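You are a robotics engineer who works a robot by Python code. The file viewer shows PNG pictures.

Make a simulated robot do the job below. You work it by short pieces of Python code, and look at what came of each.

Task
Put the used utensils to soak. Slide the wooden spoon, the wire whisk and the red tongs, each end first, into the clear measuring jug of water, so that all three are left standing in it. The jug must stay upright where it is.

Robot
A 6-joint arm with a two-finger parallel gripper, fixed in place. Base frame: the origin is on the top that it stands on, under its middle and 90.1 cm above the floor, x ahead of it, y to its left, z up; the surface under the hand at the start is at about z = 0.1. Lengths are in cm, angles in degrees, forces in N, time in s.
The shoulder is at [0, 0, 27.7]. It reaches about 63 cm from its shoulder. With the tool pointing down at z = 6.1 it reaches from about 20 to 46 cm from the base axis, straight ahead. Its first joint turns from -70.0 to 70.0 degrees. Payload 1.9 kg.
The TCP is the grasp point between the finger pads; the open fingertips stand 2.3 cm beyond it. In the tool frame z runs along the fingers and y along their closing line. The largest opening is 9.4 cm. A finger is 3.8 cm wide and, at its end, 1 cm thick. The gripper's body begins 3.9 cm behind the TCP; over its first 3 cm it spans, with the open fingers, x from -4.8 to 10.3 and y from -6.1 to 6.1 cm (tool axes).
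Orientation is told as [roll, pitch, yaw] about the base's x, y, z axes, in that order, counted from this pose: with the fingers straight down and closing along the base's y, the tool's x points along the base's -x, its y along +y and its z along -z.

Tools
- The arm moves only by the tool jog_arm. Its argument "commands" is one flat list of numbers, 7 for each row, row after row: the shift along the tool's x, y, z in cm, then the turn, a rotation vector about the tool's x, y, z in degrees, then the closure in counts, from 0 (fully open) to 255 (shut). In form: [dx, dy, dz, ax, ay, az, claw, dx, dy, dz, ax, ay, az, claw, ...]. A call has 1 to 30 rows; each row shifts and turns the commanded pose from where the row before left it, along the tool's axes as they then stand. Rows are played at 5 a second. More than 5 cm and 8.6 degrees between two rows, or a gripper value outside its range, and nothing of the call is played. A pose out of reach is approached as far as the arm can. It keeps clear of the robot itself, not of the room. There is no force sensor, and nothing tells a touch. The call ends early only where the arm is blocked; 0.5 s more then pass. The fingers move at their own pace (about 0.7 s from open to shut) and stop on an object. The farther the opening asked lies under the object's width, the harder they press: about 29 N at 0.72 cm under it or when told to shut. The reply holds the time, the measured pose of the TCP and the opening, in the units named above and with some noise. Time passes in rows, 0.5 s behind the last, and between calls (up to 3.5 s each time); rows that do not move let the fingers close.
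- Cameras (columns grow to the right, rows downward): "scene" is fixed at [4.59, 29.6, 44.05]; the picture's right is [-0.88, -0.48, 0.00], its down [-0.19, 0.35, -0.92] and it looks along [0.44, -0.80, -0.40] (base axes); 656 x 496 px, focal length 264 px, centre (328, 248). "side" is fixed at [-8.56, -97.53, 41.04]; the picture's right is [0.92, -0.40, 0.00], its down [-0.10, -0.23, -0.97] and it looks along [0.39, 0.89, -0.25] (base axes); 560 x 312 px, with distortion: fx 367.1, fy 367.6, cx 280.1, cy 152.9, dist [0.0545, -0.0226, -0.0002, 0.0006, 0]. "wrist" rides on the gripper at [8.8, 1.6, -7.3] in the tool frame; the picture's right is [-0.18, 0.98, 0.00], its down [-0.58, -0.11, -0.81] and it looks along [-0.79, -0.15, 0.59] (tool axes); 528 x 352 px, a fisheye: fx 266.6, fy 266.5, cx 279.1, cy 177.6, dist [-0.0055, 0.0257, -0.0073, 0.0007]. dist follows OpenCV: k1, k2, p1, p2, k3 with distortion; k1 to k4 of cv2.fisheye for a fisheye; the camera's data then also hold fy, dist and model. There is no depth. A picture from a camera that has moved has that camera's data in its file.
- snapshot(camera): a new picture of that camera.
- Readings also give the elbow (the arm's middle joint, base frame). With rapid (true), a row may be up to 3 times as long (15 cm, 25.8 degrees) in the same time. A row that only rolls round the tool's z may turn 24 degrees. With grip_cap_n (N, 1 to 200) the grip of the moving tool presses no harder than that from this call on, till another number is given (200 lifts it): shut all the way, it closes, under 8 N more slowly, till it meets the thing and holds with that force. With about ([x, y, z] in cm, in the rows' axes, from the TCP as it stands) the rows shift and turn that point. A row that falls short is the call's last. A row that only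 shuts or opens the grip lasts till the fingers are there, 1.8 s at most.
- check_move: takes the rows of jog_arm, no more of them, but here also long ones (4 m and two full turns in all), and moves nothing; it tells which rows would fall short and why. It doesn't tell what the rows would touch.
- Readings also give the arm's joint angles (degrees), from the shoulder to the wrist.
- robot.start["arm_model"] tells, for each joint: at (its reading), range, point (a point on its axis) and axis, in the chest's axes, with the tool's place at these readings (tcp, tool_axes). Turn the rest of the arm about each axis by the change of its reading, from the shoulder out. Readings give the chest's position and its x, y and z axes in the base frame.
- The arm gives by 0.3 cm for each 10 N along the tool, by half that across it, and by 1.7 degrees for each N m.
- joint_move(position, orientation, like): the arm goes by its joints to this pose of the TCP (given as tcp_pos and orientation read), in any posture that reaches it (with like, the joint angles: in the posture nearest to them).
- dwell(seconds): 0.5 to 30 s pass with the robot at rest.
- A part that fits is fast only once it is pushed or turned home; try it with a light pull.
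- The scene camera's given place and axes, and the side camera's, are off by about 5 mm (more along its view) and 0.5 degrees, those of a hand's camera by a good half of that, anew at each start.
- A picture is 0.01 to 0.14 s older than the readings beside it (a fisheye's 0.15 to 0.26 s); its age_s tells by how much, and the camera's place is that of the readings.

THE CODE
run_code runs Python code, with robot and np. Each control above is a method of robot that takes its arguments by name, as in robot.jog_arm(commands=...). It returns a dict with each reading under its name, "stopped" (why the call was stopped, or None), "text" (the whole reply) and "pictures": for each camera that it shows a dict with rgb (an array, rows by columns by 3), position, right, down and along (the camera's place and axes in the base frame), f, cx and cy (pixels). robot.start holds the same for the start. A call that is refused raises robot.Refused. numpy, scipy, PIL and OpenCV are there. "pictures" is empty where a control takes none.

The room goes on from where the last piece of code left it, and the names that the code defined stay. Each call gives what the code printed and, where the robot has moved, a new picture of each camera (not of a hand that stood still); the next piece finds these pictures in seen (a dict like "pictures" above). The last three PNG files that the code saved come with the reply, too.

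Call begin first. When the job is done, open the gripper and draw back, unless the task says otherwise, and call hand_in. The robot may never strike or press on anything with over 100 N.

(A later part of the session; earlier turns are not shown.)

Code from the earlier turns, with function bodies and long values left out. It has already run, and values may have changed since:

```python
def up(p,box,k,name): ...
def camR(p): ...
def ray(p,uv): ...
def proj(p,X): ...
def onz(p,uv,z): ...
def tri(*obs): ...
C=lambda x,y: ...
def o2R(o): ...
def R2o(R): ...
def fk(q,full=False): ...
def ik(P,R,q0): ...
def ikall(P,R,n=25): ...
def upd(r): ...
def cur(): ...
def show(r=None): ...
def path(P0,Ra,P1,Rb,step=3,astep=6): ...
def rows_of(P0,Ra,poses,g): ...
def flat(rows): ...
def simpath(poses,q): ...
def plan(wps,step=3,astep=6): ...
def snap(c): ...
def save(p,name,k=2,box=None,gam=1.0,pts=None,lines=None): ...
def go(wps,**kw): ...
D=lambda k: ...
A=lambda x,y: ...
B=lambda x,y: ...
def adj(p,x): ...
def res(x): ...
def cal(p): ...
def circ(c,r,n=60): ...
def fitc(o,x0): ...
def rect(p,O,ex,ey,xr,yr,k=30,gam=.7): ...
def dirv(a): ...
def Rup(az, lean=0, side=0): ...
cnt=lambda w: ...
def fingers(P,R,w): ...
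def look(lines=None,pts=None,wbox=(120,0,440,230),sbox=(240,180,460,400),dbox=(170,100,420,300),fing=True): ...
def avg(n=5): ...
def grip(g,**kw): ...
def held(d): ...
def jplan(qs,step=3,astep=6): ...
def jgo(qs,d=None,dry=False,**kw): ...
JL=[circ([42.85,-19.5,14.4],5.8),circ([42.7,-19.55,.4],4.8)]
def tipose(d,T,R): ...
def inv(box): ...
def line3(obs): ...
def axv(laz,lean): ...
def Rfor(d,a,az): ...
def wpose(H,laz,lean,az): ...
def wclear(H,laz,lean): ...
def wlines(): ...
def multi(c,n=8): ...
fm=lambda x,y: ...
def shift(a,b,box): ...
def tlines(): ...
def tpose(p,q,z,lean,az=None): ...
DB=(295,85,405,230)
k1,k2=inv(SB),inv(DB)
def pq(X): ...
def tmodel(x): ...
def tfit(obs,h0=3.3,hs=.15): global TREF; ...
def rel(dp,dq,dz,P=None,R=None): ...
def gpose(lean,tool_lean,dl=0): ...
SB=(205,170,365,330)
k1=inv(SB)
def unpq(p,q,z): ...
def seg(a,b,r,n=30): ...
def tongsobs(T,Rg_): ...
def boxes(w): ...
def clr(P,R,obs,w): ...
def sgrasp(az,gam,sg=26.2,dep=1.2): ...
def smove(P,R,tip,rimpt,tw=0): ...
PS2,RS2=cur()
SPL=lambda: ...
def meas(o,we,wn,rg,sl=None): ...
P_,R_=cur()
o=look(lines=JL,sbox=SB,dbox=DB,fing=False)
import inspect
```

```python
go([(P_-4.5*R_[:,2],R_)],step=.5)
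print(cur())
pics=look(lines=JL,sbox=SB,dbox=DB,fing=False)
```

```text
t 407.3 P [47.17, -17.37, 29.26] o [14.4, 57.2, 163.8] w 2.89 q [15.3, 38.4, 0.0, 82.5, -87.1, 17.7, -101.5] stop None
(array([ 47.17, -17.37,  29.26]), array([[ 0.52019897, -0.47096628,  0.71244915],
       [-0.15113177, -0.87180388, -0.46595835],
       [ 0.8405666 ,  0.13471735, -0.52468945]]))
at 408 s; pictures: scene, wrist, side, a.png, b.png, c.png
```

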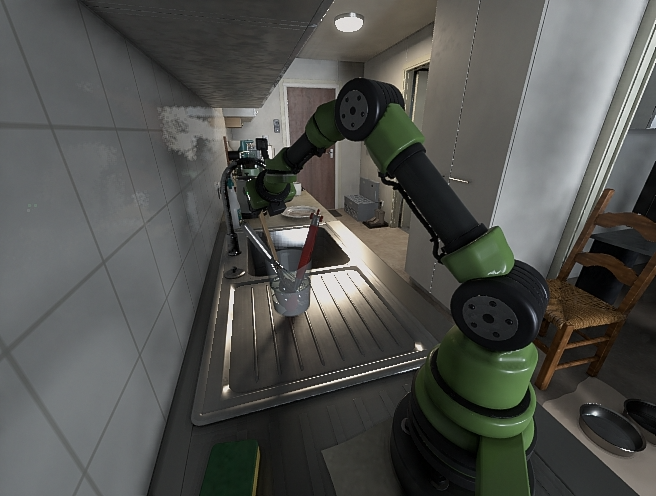

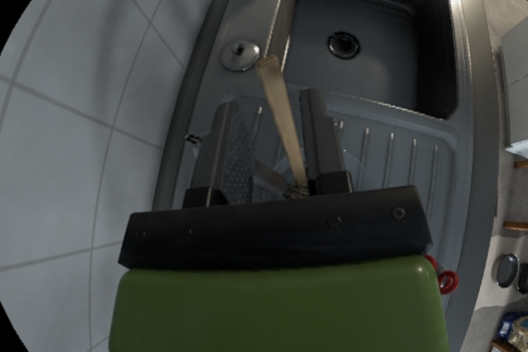

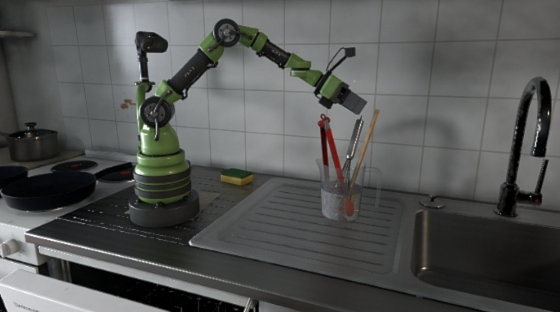

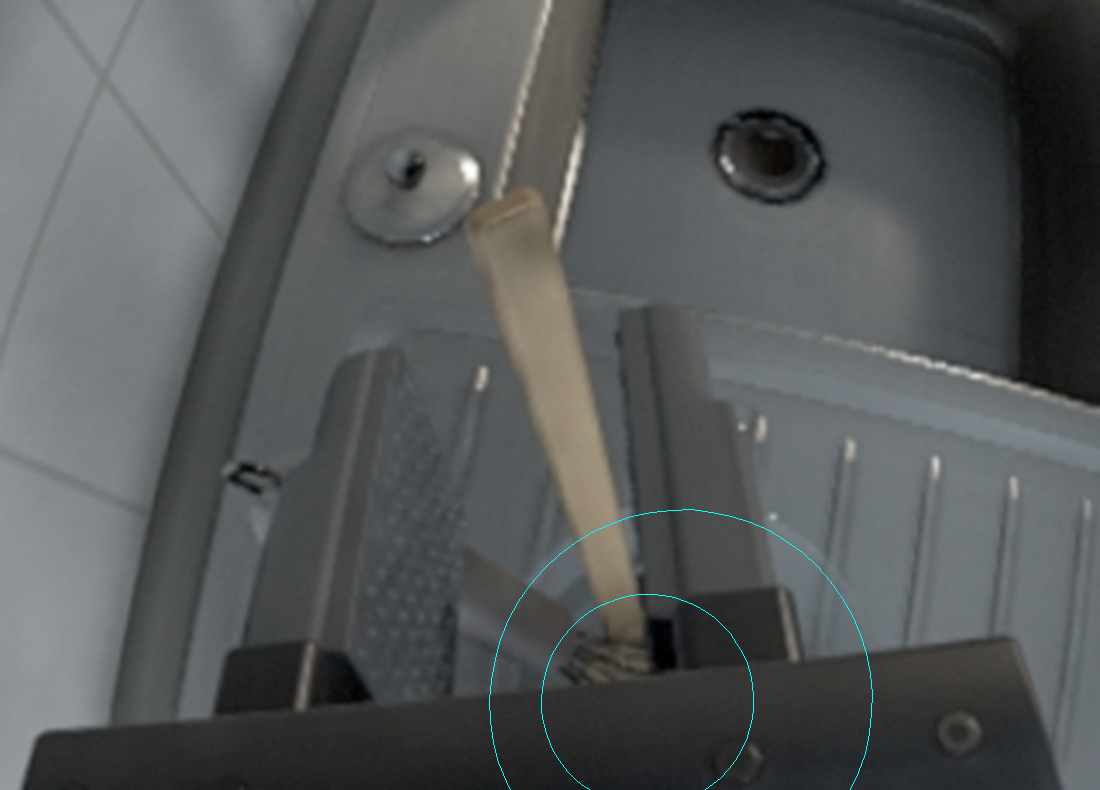

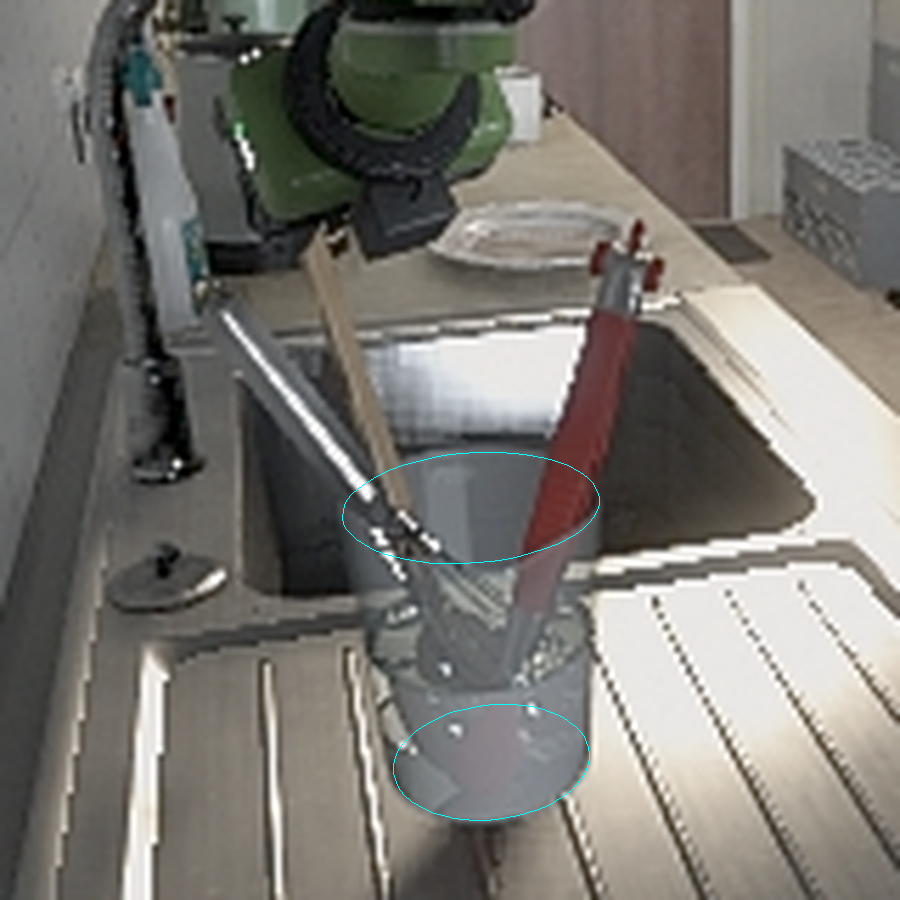

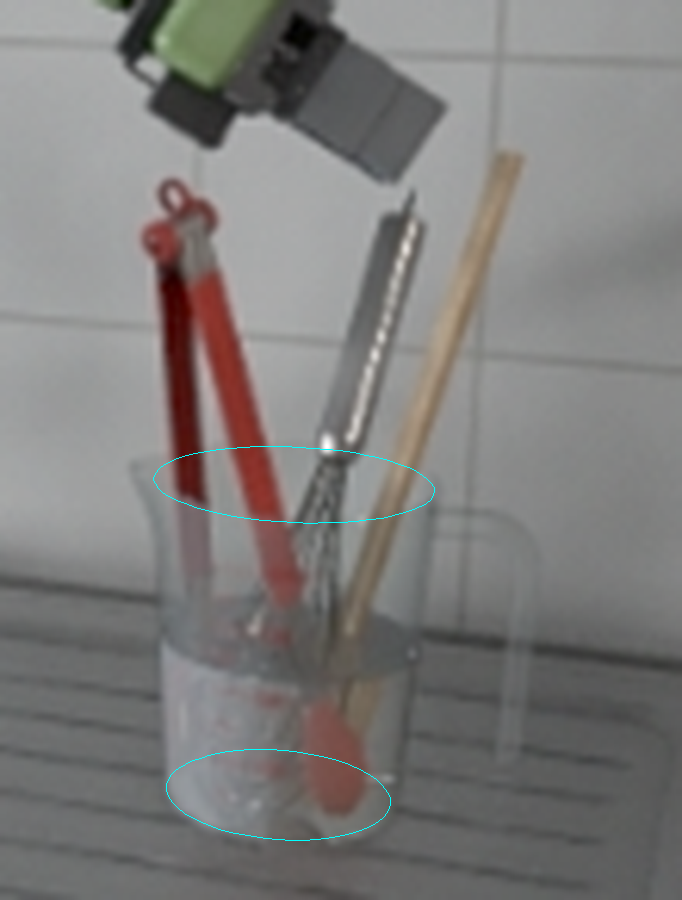

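```python
P,R=cur()
W=[(P+np.array([-1.5,1.5,5.0]),R),(P+np.array([-7,6.5,7.0]),R),(P+np.array([-11,12,7.0]),R)]
go(W,step=1.5,dry=True)
```

```text
rows 15 bad []
[  14.8   36.4    0.    82.8  -81.1   18.5 -107.9] 0.0
[  14.4   34.3    0.    82.9  -75.3   19.6 -114.4] 0.0
[  13.9   32.3    0.    82.8  -69.9   21.  -120.5] 0.0
[  13.5   30.4    0.    82.6  -65.1   22.6 -126.3] 0.0
[  12.4   27.8    0.    86.2  -68.5   22.9 -122.5] 0.0
[  11.4   25.2    0.    89.6  -71.4   23.6 -119.2] 0.0
[  10.2   22.7    0.    92.7  -73.8   24.4 -116.6] 0.0
[   9.    20.3    0.    95.7  -75.7   25.4 -114.4] 0.0
[   7.6   17.9    0.    98.4  -77.2   26.5 -112.8] 0.0
[   6.2   15.5    0.   101.   -78.3   27.8 -111.6] 0.0
[   4.1   13.7    0.   103.7  -80.8   29.6 -108.8] 0.0
[   1.9   11.9    0.   106.2  -82.8   31.6 -106.5] 0.0
[  -0.5   10.2    0.   108.6  -84.5   33.8 -104.6] 0.0
[  -3.     8.6    0.   110.7  -85.7   36.1 -103.1] 0.0
[  -5.7    7.1    0.   112.6  -86.6   38.6 -101.9] 0.0
[  -5.7    7.1    0.   112.6  -86.6   38.6 -101.9] 0.0
every row is in reach
at 408 s; pictures: scene, wrist, side
```

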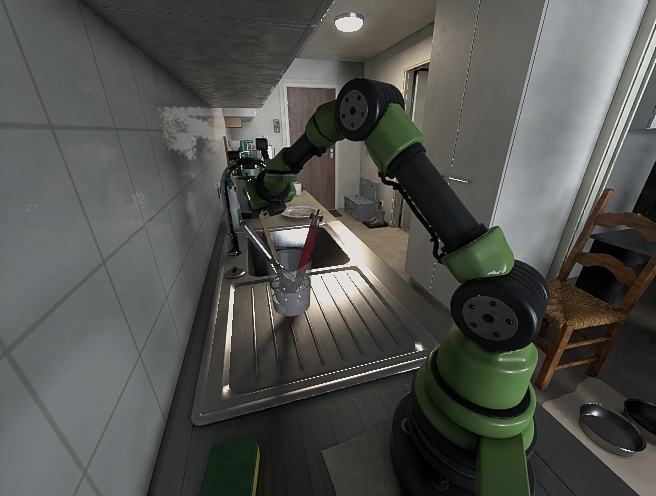

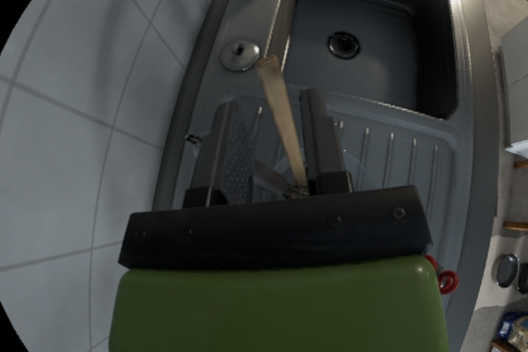

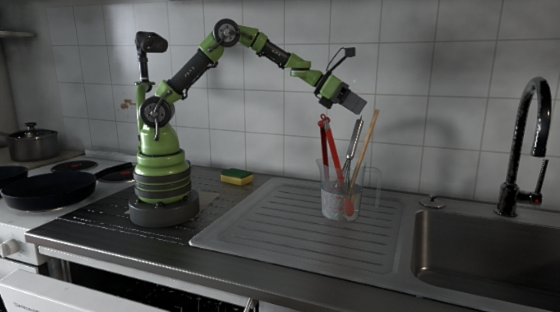

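```python
from scipy.spatial.transform import Rotation as Rot
am=robot.start['arm_model']
print(am)
print({k:v for k,v in robot.start.items() if k not in('pictures','text','arm_model')})
import types
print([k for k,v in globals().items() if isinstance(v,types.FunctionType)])
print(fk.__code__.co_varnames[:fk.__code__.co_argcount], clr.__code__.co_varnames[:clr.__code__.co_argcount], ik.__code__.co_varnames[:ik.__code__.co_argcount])
print(fk([15.3, 38.4, 0.0, 82.5, -87.1, 17.7, -101.5]))
```

```text
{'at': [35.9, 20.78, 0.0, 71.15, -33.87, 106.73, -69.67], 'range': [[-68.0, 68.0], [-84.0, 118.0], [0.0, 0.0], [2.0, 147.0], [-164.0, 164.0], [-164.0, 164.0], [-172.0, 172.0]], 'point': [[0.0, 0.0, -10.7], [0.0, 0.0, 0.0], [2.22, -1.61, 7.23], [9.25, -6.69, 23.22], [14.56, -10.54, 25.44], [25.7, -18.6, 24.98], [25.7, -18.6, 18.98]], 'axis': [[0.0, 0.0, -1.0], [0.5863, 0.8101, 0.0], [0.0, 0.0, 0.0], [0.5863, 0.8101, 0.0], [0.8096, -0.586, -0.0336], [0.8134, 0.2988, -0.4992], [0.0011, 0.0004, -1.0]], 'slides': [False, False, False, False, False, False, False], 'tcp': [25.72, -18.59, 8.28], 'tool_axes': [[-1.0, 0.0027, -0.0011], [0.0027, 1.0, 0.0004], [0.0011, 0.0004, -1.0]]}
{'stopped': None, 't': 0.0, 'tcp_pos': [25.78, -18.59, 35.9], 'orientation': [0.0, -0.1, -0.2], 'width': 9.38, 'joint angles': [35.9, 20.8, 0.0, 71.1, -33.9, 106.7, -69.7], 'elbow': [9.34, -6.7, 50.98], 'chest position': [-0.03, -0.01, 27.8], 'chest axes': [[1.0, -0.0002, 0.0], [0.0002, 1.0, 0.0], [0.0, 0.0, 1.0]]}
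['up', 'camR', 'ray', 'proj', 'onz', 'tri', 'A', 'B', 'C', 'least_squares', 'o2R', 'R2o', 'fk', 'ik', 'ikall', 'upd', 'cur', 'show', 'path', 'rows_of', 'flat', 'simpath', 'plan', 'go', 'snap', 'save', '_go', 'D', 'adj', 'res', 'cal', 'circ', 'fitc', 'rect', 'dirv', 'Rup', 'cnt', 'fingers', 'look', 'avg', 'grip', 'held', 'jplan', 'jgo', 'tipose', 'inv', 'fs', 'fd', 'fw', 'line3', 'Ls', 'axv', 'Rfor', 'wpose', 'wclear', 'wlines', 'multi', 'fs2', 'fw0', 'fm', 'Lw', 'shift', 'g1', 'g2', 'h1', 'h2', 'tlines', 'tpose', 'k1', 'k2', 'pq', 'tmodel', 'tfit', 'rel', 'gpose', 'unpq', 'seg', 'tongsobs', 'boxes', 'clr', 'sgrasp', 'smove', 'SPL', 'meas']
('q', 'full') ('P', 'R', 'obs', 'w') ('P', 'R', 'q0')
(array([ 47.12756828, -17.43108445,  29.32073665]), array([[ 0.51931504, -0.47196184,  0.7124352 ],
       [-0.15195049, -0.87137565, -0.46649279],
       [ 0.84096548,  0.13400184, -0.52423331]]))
at 408 s; pictures: none, as the robot has not moved
```

```python
def chain(q):
    pts=np.array(am['point'],float); axs=np.array(am['axis'],float); tcp=np.array(am['tcp'],float)
    for i in range(7):
        if np.linalg.norm(axs[i])<.5: continue
        Rm=Rot.from_rotvec(axs[i]/np.linalg.norm(axs[i])*np.radians(q[i]-am['at'][i])).as_matrix()
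        c=pts[i].copy()
        pts[i+1:]=(pts[i+1:]-c)@Rm.T+c; axs[i+1:]=axs[i+1:]@Rm.T; tcp=Rm@(tcp-c)+c
    return np.vstack([pts,tcp])+[0,0,27.7]
def cab(p):
    a=(19.6-(p[...,0]+p[...,1]))/2**.5; b=57-p[...,2]
    return np.where((a>0)&(b>0),np.hypot(a,b),np.maximum(a,b))
P,R=cur()
W=[(P+np.array([-2.0,1.0,4.5]),R),(np.array([40,-12,35.5]),R),(np.array([33,-10,36.]),R)]
q=np.array([15.3, 38.4, 0.0, 82.5, -87.1, 17.7, -101.5]); last=P
OB=np.vstack([np.linspace([42,-19.5,1],[35.0,-22,29],20),np.linspace([40,-21,1],[52,-13.7,26],20),np.linspace([43,-19.5,1],[51.5,-20,28.5],20)])
for p,_ in W:
    for s in np.linspace(0,1,5)[1:]:
        pp=last+(p-last)*s
        r=ik(pp,R,q); q=np.array(r[0] if isinstance(r,tuple) else r)
        c=chain(q); L=np.vstack([np.linspace(c[i],c[i+1],8) for i in range(1,7)])
        cam=pp+R@[8.8,1.6,-7.3]
        d=np.linalg.norm(L[:,None]-OB[None],axis=2).min()
        print(np.round(pp,1),np.round(q,0),'cab arm-axis',round(float(cab(L).min()),1),'cam',round(float(cab(cam)),1),'axis-utensils',round(d,1),'clr',clr(pp,R,OB,2.9))
    last=p
```

```text
Traceback (most recent call last):
  File "code73", line 23, in <module>
    print(np.round(pp,1),np.round(q,0),'cab arm-axis',round(float(cab(L).min()),1),'cam',round(float(cab(cam)),1),'axis-utensils',round(d,1),'clr',clr(pp,R,OB,2.9))
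                                                                                                                                                   ~~~^^^^^^^^^^^^^
  File "code62", line 14, in clr
    X=(np.array([o_[0] for o_ in obs])-P)@R;r=np.array([o_[1] for o_ in obs]);best=(99,0)
       ~~~~~~~~~~~~~~~~~~~~~~~~~~~~~~~^~
ValueError: operands could not be broadcast together with shapes (60,) (3,)
at 408 s; pictures: none, as the robot has not moved
```

```python
OBr=[(o,1.3) for o in OB]
q=np.array([15.3, 38.4, 0.0, 82.5, -87.1, 17.7, -101.5]); last=P
print(clr(P,R,OBr,2.9))
for p,_ in W:
    for s in np.linspace(0,1,5)[1:]:
        pp=last+(p-last)*s
        r=ik(pp,R,q); q=np.array(r[0] if isinstance(r,tuple) else r)
        c=chain(q); L=np.vstack([np.linspace(c[i],c[i+1],8) for i in range(1,7)])
        cam=pp+R@[8.8,1.6,-7.3]
        d=np.linalg.norm(L[:,None]-OB[None],axis=2).min()
        print(np.round(pp,1),np.round(q,0),'cab arm-axis',round(float(cab(L).min()),1),'cam',round(float(cab(cam)),1),'axis-utensils',round(d,1),'clr',clr(pp,R,OBr,2.9))
    last=p
```

```text
(1.4, 0)
[ 46.7 -17.1  30.4] [  15.   36.    0.   83.  -82.   18. -106.] cab arm-axis 11.1 cam 15.2 axis-utensils 5.9 clr (2.5, 1)
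[ 46.2 -16.9  31.5] [  15.   34.    0.   84.  -78.   19. -112.] cab arm-axis 10.4 cam 14.0 axis-utensils 6.9 clr (3.3, 1)
[ 45.7 -16.6  32.6] [  15.   32.    0.   84.  -73.   20. -117.] cab arm-axis 9.8 cam 12.9 axis-utensils 7.9 clr (4.3, 1)
[ 45.2 -16.4  33.8] [  14.   30.    0.   85.  -68.   21. -122.] cab arm-axis 9.1 cam 11.8 axis-utensils 9.0 clr (5.4, 2)
[ 43.9 -15.3  34.2] [  13.   26.    0.   90.  -73.   21. -117.] cab arm-axis 8.5 cam 11.4 axis-utensils 10.6 clr (5.8, 2)
[ 42.6 -14.2  34.6] [  12.   23.    0.   94.  -77.   22. -112.] cab arm-axis 8.0 cam 10.9 axis-utensils 12.3 clr (6.5, 2)
[ 41.3 -13.1  35.1] [  10.   19.    0.   99.  -80.   23. -109.] cab arm-axis 7.7 cam 10.5 axis-utensils 12.5 clr (7.4, 0)
[ 40.  -12.   35.5] [   8.   16.    0.  102.  -82.   25. -107.] cab arm-axis 7.4 cam 10.1 axis-utensils 13.0 clr (7.6, 0)
[ 38.2 -11.5  35.6] [   8.   12.    0.  108.  -85.   25. -104.] cab arm-axis 7.6 cam 9.9 axis-utensils 12.9 clr (7.4, 0)
[ 36.5 -11.   35.8] [   7.    8.    0.  112.  -88.   25. -101.] cab arm-axis 8.0 cam 9.8 axis-utensils 13.0 clr (7.5, 0)
[ 34.8 -10.5  35.9] [  7.   5.   0. 117. -90.  26. -99.] cab arm-axis 8.5 cam 9.7 axis-utensils 13.4 clr (8.0, 0)
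[ 33. -10.  36.] [  6.   1.   0. 121. -90.  27. -98.] cab arm-axis 9.1 cam 9.6 axis-utensils 14.0 clr (8.9, 0)
at 408 s; pictures: none, as the robot has not moved
```

```python
W=[(np.array([45.4,-16.4,33.0]),R),(np.array([40,-12.5,33.8]),R),(np.array([31.5,-9.5,34.]),R)]
q=np.array([15.3, 38.4, 0.0, 82.5, -87.1, 17.7, -101.5]); last=P; mins=[]
for p,_ in W:
    for s in np.linspace(0,1,5)[1:]:
        pp=last+(p-last)*s
        r=ik(pp,R,q); q=np.array(r[0] if isinstance(r,tuple) else r)
        c=chain(q); L=np.vstack([np.linspace(c[i],c[i+1],8) for i in range(1,7)])
        mins.append((round(float(cab(L).min()),1),clr(pp,R,OBr,2.9)[0]))
    last=p
print(mins, np.round(q), clr(last,R,OBr,9.4))
assert min(m[0] for m in mins)>8 and min(m[1] for m in mins)>2
go(W,step=1.2)
grip(0)
pics=look(lines=JL,sbox=SB,dbox=DB,fing=False)
```

```text
[(11.2, 2.3), (10.6, 3.1), (10.1, 3.8), (9.5, 4.7), (9.0, 5.0), (8.6, 5.4), (8.2, 6.3), (8.1, 6.6), (8.2, 6.3), (8.6, 6.7), (9.1, 7.7), (9.9, 9.0)] [   5.   -0.    0.  129. -105.   28.  -82.] (7.7, 0)
t 411.8 P [31.46, -9.61, 34.03] o [14.5, 57.2, 163.8] w 2.89 q [5.3, -0.1, 0.0, 128.7, -105.5, 27.5, -81.3] stop None
t 413.2 P [31.45, -9.6, 34.02] o [14.5, 57.1, 163.8] w 9.39 q [5.3, -0.1, 0.0, 128.7, -105.4, 27.5, -81.4] stop None
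at 414 s; pictures: scene, wrist, side, a.png, b.png, c.png
```

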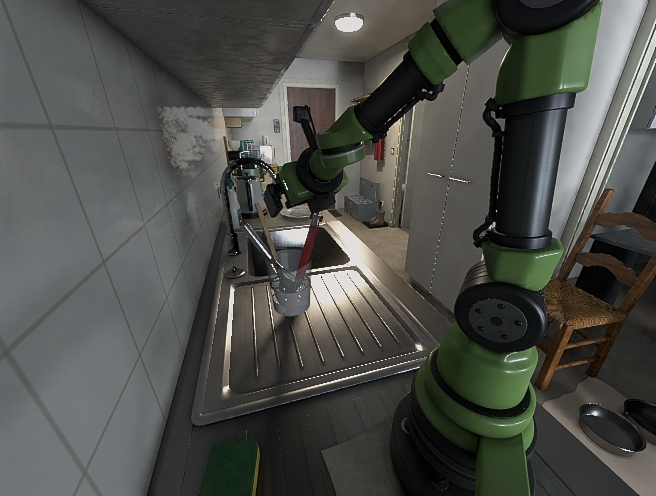

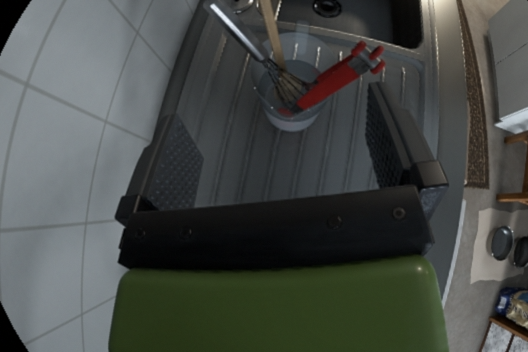

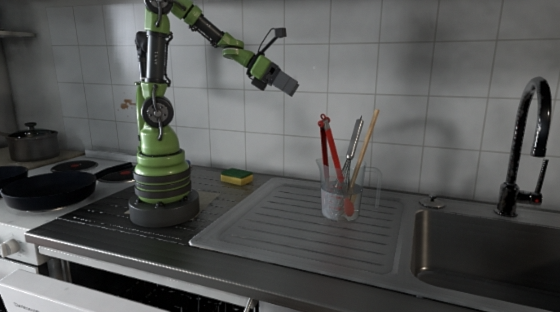

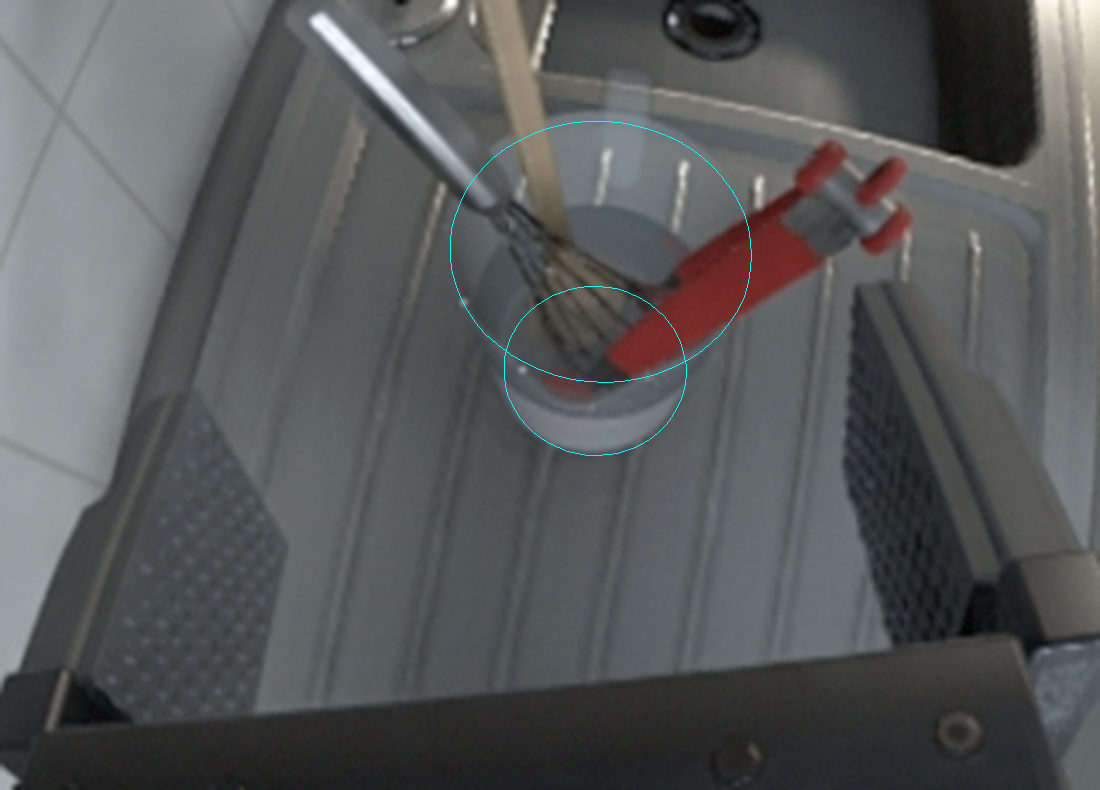

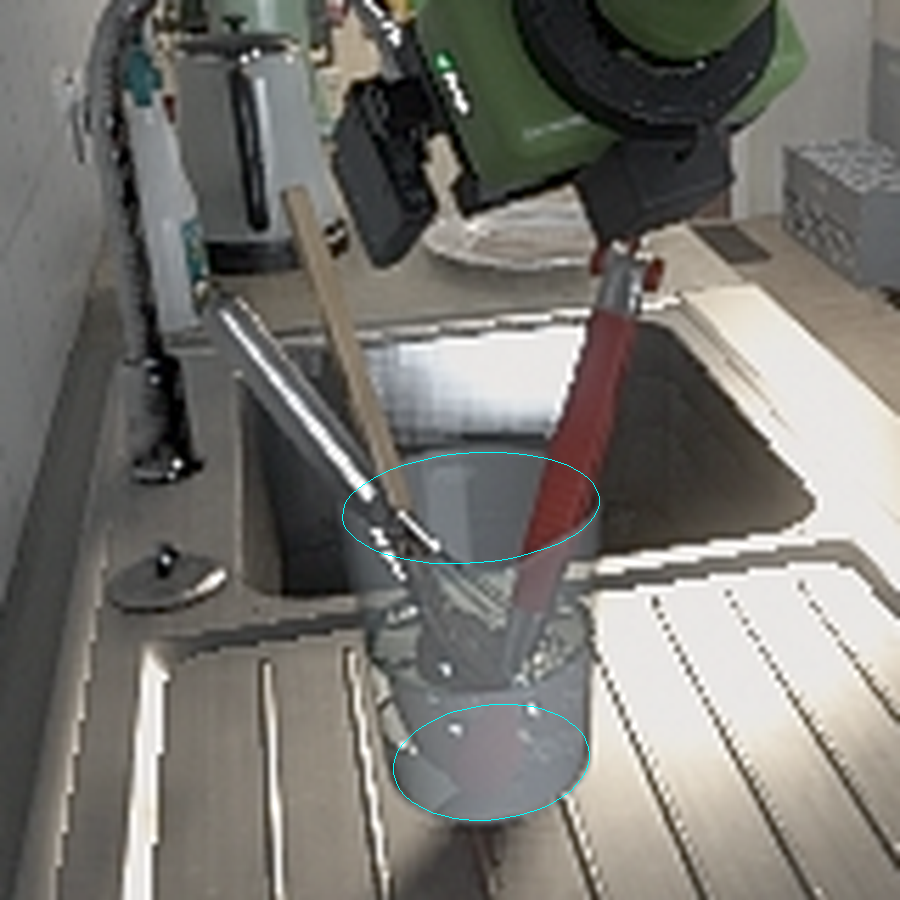

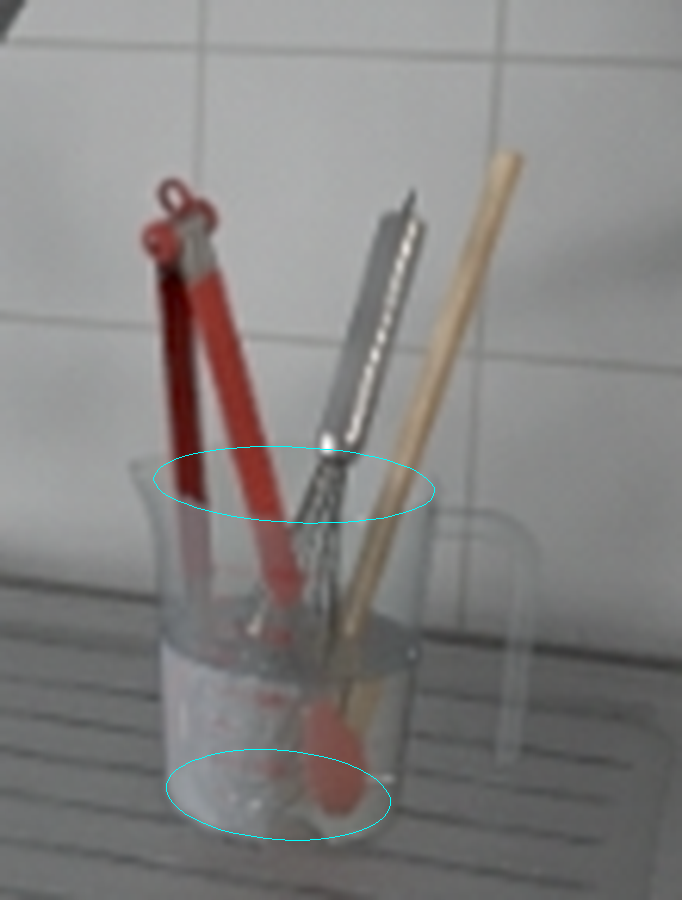

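```python
from PIL import Image
before=seen['side']['rgb'].astype(float)
robot.dwell(seconds=25)
pics=look(lines=JL,sbox=SB,dbox=DB,fing=False)
after=pics['side']['rgb'].astype(float)
d=np.abs(after-before).mean(2)[100:230,300:395]
print('diff mean/max',d.mean(),d.max())
s0=robot.start['pictures']
im=np.vstack([s0['side']['rgb'],pics['side']['rgb']])
Image.fromarray(im.astype(np.uint8)).resize((1120,1248),Image.LANCZOS).save('cmp.png')
```

```text
diff mean/max 0.812361673414305 3.6666666666666665
at 439 s; pictures: scene, wrist, side, b.png, c.png, cmp.png
```

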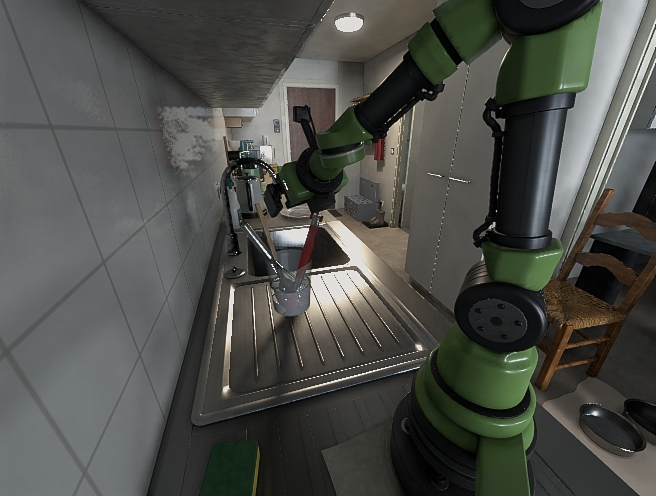

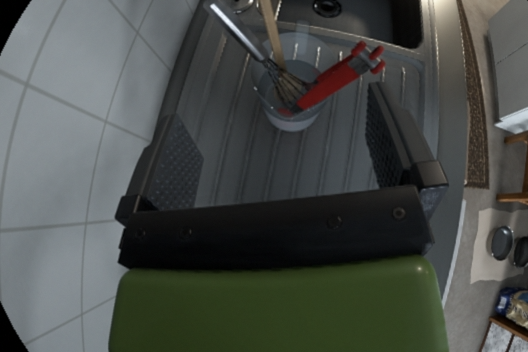

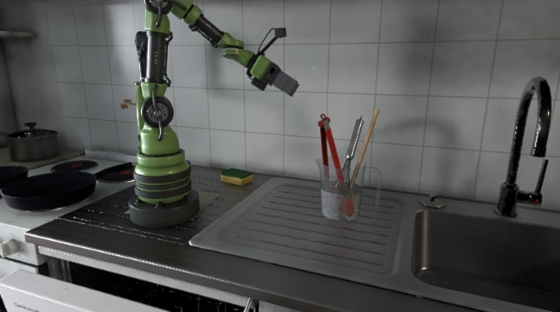

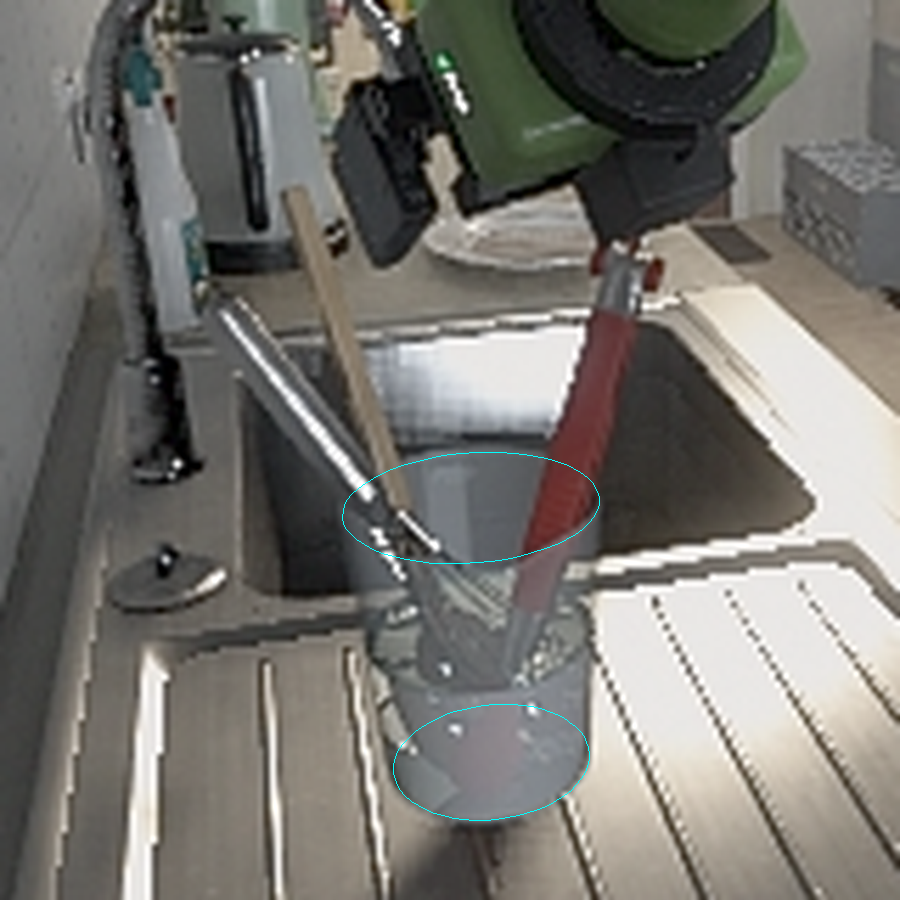

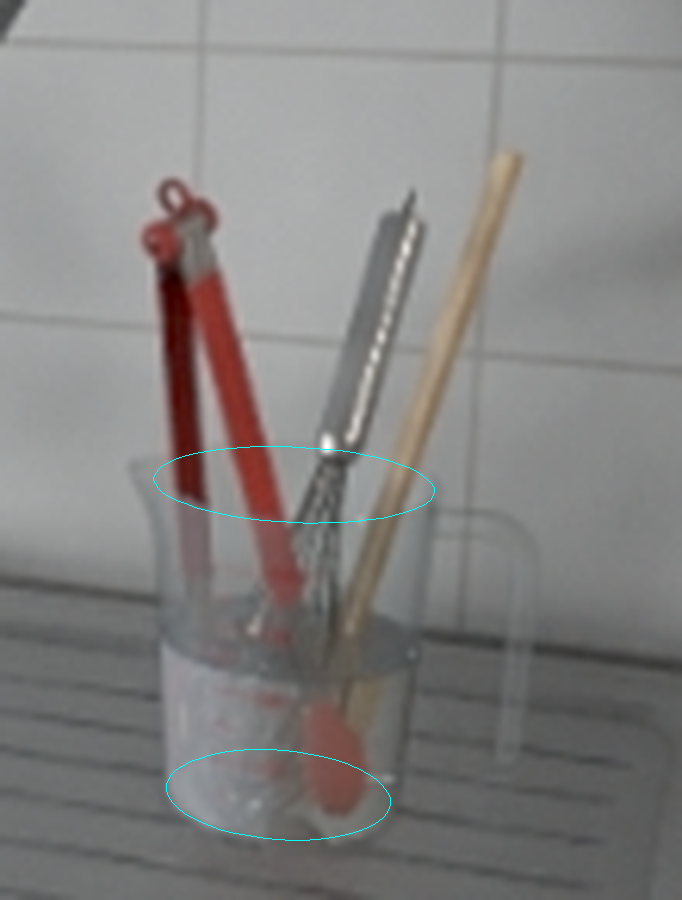

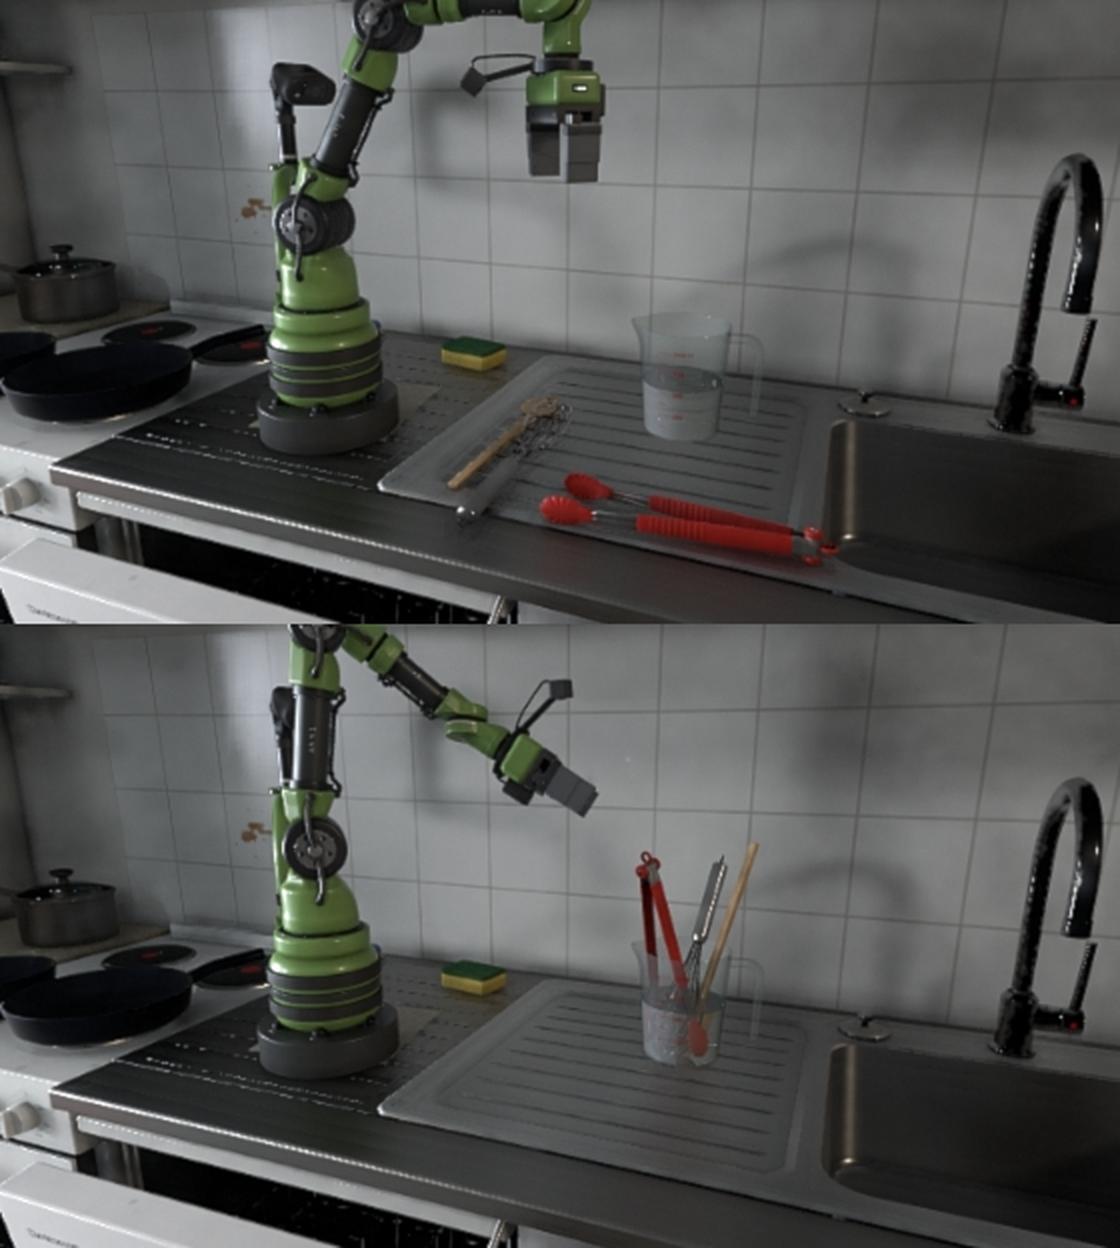

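Request:
hand_in()

```text
Handed in.
```

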